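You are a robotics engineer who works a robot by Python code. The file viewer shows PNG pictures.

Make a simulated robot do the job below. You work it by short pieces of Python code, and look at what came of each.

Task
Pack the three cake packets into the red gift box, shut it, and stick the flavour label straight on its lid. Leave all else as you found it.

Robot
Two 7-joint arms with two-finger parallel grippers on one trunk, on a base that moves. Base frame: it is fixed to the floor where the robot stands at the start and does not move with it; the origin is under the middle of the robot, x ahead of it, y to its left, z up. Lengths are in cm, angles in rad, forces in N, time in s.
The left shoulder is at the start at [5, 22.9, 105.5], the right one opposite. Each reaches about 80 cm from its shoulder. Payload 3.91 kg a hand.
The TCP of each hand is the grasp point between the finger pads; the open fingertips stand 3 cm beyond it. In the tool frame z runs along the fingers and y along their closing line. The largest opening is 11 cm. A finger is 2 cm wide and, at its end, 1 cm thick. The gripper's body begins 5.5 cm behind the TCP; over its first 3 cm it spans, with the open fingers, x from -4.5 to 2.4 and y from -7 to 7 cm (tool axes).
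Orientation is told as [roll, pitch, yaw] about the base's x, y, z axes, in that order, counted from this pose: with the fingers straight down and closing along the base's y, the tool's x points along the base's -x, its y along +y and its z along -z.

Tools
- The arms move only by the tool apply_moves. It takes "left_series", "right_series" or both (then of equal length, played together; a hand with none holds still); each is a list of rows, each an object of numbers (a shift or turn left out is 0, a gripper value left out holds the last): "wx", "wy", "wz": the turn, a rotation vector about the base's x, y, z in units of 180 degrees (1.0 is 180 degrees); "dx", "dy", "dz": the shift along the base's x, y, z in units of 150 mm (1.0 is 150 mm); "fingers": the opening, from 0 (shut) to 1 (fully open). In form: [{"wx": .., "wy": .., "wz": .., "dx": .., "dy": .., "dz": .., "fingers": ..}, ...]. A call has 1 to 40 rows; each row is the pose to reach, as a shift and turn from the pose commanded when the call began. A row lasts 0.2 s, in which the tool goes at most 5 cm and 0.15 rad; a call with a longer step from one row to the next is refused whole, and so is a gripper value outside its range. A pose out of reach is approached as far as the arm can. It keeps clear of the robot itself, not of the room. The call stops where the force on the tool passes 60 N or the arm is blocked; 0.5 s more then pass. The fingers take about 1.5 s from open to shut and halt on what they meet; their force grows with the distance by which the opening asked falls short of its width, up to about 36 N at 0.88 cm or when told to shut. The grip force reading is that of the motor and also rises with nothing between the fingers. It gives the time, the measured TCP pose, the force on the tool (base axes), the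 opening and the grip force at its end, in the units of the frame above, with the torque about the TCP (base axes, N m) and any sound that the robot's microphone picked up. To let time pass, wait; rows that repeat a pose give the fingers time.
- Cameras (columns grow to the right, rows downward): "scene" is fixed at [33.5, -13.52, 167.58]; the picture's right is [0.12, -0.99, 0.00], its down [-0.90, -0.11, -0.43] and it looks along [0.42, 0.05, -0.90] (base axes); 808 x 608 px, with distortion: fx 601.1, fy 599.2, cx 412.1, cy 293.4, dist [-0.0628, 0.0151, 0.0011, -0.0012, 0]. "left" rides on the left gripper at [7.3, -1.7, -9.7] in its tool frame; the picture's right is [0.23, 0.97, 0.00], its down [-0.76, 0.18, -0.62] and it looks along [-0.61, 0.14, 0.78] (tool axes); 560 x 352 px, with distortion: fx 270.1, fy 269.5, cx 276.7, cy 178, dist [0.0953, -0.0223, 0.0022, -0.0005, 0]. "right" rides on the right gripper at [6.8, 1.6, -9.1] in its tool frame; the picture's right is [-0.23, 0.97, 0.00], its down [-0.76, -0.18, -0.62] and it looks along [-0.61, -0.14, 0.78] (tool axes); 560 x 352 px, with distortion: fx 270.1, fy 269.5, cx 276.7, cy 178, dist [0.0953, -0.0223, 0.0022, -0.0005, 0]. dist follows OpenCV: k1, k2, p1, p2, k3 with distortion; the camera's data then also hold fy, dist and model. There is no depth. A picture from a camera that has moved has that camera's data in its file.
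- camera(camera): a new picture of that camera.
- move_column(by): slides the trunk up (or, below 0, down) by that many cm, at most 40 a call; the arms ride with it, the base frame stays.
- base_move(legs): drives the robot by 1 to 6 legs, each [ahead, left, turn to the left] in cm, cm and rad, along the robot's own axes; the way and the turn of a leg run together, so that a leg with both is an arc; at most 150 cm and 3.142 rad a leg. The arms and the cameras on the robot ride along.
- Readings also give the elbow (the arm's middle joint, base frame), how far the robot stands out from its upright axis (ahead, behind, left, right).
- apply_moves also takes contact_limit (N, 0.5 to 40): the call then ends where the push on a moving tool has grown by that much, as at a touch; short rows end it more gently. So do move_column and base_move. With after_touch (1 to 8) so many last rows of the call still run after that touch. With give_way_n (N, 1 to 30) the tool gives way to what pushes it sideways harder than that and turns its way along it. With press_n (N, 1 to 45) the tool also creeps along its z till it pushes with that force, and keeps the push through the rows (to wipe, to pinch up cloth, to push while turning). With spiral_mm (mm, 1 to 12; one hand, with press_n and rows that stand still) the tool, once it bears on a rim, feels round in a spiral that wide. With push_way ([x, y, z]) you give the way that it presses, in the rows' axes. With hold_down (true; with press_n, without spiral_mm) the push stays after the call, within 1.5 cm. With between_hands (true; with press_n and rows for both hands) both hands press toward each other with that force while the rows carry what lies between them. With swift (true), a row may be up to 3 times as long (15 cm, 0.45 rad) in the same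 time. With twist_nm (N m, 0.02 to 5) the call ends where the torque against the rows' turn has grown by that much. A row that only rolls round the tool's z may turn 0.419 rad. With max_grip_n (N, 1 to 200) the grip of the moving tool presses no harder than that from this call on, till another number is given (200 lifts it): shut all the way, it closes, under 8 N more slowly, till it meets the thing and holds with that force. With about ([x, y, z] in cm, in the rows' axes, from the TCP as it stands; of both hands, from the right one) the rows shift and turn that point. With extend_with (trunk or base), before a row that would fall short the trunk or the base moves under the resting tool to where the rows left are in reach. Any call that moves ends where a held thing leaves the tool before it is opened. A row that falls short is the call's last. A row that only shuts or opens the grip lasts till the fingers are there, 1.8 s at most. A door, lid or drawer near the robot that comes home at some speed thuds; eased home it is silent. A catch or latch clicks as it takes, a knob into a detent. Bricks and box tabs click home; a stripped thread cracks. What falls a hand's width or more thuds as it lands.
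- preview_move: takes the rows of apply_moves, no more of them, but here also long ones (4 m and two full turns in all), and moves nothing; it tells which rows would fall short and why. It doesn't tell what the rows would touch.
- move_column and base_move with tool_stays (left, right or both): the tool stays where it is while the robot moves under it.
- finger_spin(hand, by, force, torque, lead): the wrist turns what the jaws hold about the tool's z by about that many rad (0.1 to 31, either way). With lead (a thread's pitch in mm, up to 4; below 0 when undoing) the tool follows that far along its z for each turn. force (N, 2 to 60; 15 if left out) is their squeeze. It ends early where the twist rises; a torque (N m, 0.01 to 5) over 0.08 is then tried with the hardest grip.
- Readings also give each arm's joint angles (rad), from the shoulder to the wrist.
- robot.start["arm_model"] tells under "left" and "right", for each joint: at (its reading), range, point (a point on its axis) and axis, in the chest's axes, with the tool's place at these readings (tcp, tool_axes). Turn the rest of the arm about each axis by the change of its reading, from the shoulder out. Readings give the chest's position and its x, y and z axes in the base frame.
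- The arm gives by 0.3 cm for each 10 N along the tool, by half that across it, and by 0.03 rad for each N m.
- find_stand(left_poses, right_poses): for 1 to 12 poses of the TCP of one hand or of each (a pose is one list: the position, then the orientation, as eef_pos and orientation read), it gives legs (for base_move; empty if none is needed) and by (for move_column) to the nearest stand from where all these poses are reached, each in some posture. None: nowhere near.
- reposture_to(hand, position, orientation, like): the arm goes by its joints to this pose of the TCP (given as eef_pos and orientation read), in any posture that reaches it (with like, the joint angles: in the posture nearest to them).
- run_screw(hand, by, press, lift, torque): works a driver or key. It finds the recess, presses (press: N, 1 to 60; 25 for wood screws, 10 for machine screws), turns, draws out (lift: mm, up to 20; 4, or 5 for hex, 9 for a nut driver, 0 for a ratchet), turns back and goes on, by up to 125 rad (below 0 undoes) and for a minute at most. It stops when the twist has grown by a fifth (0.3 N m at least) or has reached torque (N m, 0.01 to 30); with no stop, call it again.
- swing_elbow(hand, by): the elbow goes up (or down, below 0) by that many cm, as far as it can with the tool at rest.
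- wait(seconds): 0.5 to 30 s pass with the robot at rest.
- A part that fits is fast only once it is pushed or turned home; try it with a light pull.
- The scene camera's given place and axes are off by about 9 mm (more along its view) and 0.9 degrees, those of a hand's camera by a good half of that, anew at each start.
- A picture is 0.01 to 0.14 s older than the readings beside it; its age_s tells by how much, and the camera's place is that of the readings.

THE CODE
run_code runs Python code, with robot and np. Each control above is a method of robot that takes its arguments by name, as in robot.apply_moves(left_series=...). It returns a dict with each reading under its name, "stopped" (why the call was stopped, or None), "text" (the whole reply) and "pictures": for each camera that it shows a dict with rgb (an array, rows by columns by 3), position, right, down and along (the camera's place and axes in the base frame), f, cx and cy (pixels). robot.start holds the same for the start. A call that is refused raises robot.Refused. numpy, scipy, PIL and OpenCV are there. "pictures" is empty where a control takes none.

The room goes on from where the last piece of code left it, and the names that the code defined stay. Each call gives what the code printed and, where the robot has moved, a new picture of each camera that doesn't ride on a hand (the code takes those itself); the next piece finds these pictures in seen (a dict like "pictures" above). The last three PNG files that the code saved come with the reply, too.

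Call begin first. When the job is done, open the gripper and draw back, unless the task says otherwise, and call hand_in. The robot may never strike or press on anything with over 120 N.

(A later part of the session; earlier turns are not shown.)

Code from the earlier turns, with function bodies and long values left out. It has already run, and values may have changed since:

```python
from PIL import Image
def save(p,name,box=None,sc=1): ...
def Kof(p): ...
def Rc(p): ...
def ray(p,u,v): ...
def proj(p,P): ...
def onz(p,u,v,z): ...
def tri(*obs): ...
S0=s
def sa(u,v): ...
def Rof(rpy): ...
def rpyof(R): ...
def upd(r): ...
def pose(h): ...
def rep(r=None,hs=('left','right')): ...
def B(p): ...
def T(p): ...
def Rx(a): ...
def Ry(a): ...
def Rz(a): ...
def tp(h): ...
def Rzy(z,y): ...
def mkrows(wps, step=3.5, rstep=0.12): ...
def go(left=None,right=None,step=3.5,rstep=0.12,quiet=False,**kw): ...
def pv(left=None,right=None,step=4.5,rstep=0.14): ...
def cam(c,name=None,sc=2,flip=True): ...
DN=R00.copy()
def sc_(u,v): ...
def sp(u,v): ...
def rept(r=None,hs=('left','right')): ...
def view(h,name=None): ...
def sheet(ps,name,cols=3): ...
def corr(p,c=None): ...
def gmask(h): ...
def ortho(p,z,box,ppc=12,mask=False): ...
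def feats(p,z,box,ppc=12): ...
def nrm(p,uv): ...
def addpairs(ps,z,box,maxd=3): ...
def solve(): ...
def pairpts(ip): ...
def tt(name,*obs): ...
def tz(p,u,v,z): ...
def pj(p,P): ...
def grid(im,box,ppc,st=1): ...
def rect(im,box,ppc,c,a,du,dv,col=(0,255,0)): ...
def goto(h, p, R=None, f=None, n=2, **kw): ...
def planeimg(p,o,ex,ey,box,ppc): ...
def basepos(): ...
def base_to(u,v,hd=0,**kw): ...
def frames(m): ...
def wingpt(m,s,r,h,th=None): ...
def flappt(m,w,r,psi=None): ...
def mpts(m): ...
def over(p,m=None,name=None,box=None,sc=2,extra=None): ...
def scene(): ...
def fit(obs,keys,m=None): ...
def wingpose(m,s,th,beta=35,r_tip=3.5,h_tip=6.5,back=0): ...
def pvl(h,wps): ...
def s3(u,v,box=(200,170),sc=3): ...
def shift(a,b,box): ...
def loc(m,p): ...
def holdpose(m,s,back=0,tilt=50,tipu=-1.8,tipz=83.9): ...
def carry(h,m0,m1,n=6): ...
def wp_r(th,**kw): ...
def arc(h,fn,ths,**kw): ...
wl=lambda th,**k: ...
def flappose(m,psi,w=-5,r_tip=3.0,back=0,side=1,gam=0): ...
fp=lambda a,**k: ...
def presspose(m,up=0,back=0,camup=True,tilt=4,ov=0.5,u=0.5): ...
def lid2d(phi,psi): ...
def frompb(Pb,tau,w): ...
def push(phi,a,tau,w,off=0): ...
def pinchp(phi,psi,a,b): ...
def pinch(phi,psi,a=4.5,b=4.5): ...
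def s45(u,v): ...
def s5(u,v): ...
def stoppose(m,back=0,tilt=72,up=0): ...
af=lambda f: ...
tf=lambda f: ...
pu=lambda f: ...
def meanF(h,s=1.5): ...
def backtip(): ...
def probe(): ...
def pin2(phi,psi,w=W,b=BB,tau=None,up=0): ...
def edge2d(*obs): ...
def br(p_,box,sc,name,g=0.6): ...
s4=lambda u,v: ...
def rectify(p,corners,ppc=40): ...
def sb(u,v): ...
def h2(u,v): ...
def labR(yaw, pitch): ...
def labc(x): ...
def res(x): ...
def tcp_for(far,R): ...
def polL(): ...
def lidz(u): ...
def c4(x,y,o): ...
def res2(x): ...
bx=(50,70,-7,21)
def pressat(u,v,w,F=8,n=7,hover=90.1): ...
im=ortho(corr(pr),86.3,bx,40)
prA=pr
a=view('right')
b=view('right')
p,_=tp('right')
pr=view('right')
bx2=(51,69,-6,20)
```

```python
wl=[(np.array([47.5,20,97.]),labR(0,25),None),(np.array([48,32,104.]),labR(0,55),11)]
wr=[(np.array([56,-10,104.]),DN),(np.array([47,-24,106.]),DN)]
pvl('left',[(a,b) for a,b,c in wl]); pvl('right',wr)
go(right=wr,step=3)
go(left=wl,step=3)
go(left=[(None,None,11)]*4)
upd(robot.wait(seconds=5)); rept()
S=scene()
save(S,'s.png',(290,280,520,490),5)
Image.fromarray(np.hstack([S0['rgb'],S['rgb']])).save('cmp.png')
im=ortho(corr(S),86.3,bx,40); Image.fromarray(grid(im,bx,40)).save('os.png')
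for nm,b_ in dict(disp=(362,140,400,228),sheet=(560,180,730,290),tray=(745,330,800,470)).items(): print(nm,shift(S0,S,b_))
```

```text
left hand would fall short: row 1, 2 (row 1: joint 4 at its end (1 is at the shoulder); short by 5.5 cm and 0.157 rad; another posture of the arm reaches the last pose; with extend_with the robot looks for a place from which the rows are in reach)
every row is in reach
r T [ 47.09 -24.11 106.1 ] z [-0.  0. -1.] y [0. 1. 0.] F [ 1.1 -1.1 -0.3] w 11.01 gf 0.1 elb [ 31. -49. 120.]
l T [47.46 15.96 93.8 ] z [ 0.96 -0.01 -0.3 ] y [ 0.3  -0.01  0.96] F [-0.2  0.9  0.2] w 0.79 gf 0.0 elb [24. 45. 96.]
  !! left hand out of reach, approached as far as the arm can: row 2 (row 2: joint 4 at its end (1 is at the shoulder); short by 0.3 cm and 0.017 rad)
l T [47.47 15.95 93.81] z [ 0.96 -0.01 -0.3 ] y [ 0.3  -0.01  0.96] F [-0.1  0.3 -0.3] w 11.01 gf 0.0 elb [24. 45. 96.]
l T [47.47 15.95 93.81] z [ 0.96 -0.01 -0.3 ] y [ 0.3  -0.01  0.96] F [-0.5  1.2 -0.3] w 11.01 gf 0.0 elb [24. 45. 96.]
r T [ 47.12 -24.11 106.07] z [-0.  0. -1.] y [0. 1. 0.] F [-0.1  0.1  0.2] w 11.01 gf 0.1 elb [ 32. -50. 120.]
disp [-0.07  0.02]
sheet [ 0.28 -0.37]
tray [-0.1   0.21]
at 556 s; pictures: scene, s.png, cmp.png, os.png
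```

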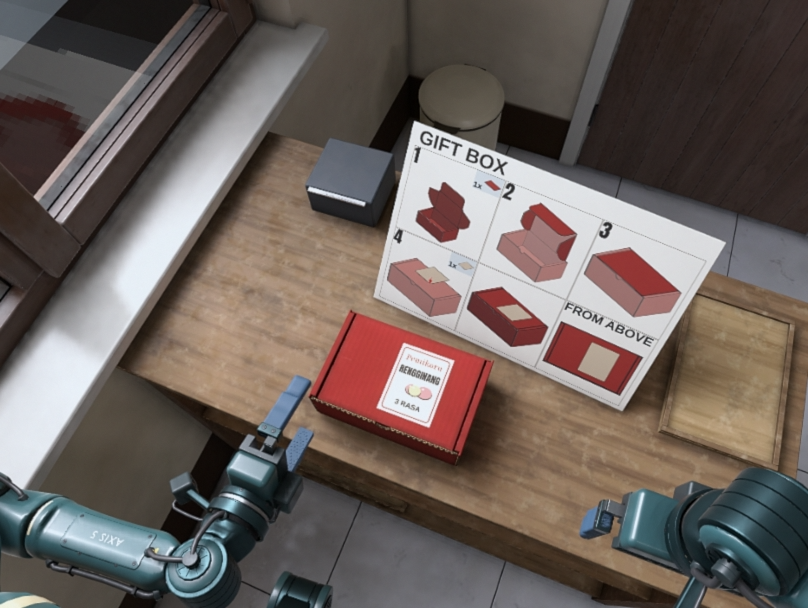

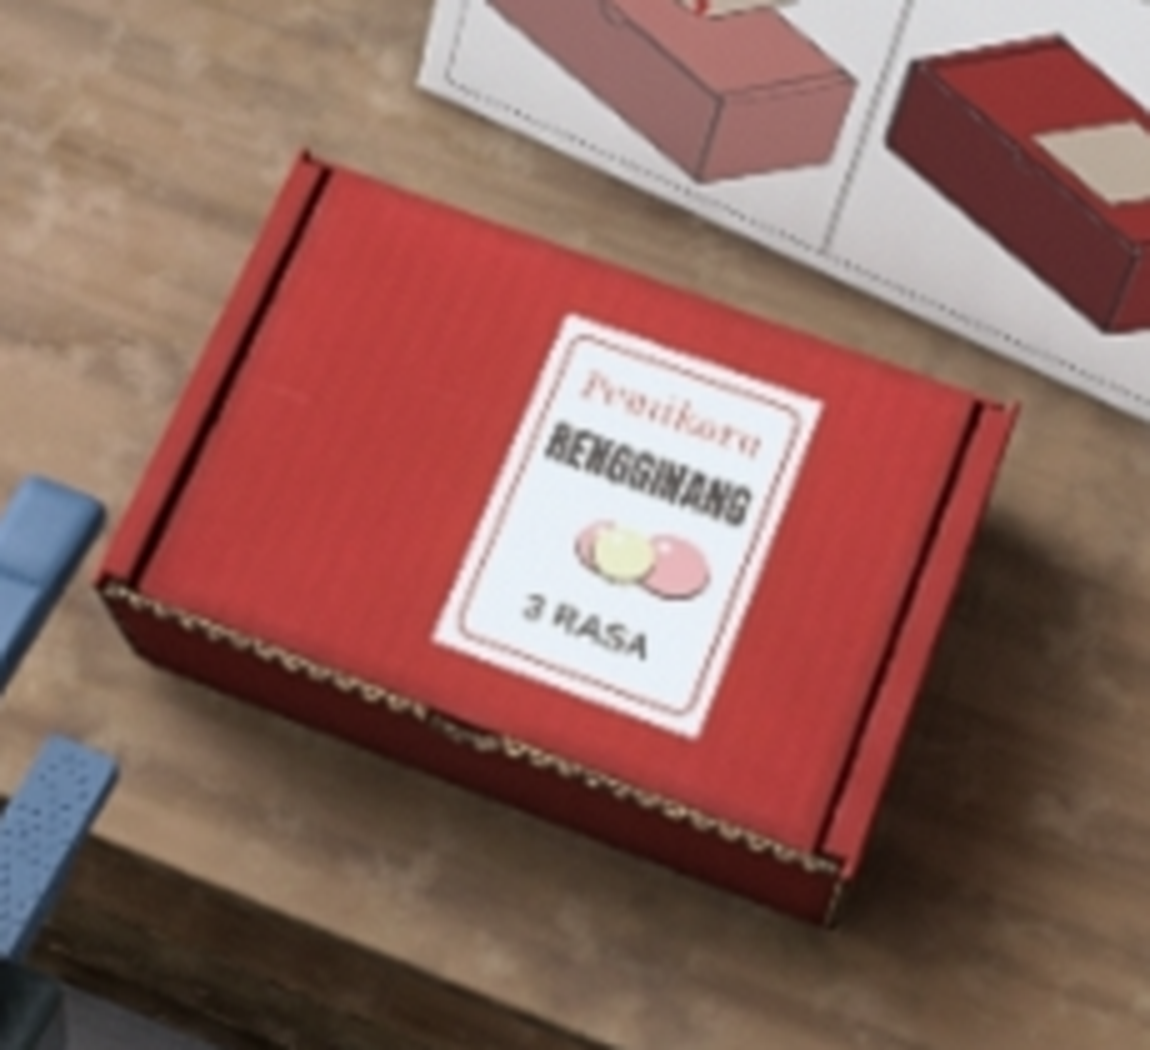

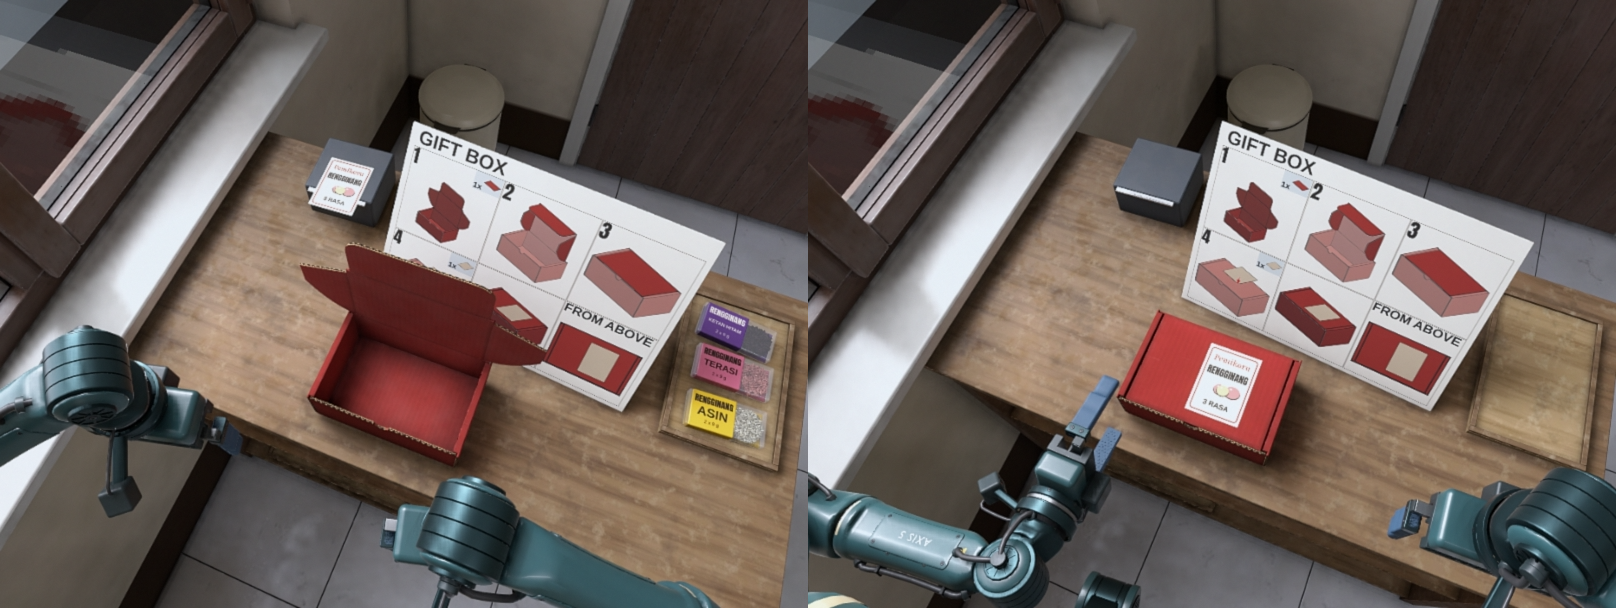

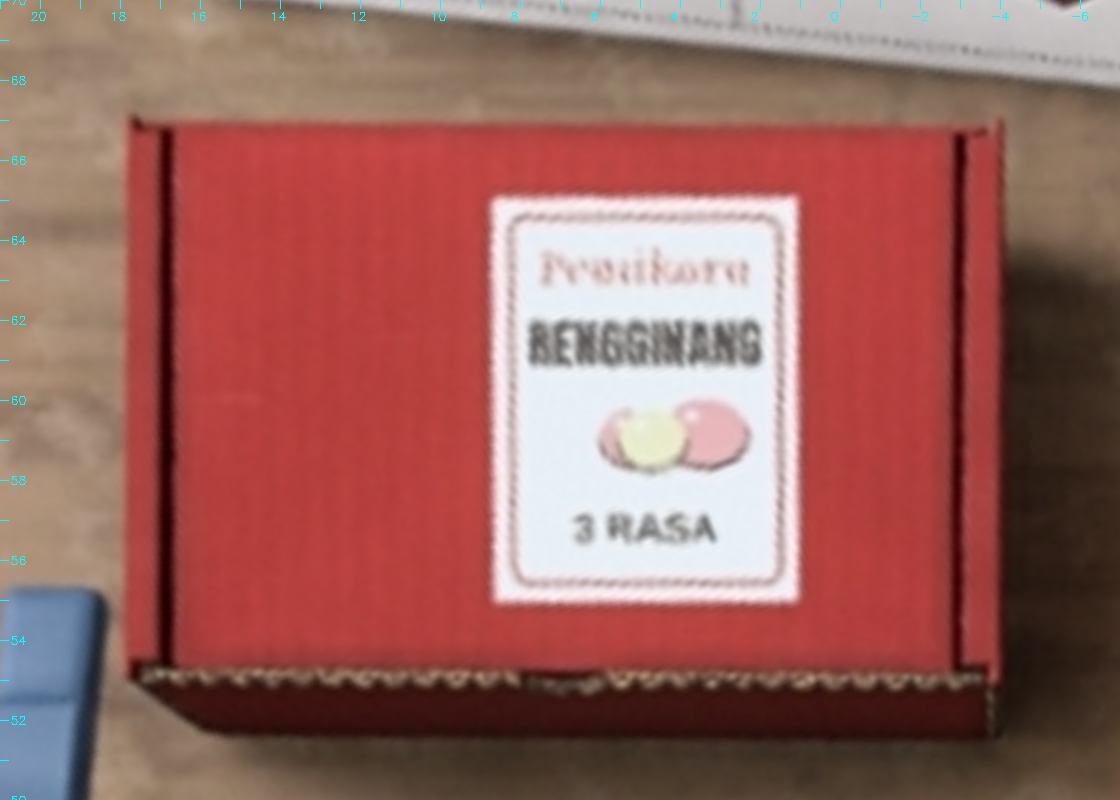

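```python
r=robot.base_move(legs=[[-10,0,0]]); upd(r); print(r['stopped'])
upd(robot.wait(seconds=3)); rept()
S2=scene(); print(shift(S,S2,(350,320,490,450)))
pl=view('left','l.png')
```

```text
None
l T [37.5  15.76 93.79] z [ 0.95 -0.01 -0.3 ] y [ 0.3  -0.    0.95] F [ 0.8  0.4 -1. ] w 11.01 gf 0.0 elb [14. 45. 96.]
r T [ 37.12 -24.07 106.06] z [-0.  0. -1.] y [-0.  1.  0.] F [-0.2 -1.2 -0.8] w 11.01 gf 0.0 elb [ 22. -49. 120.]
[-0.01  0.51]
at 560 s; pictures: scene, l.png
```

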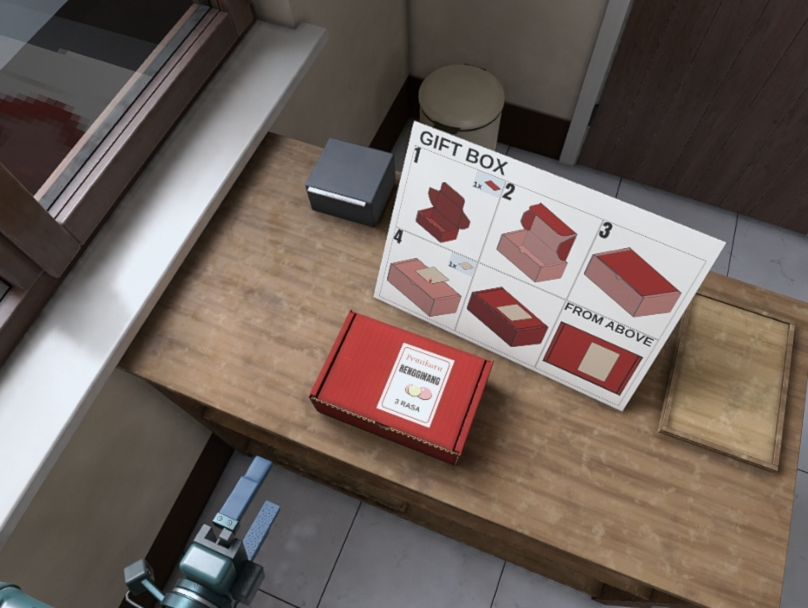

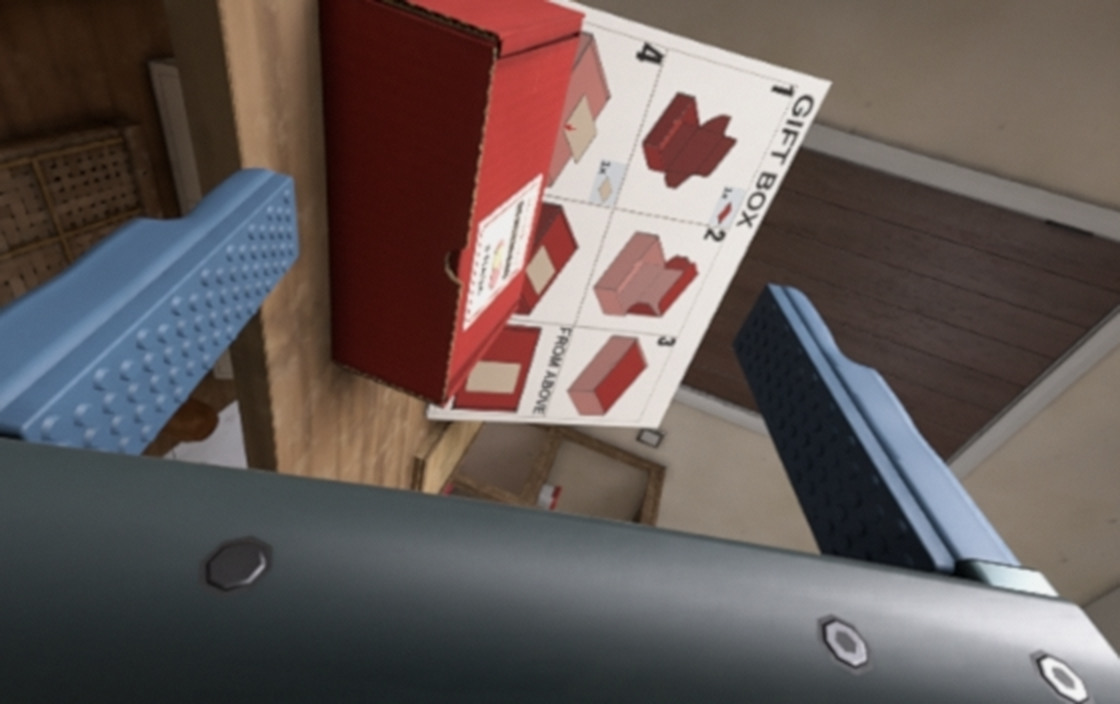

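Request:
hand_in()

```text
Handed in.
```

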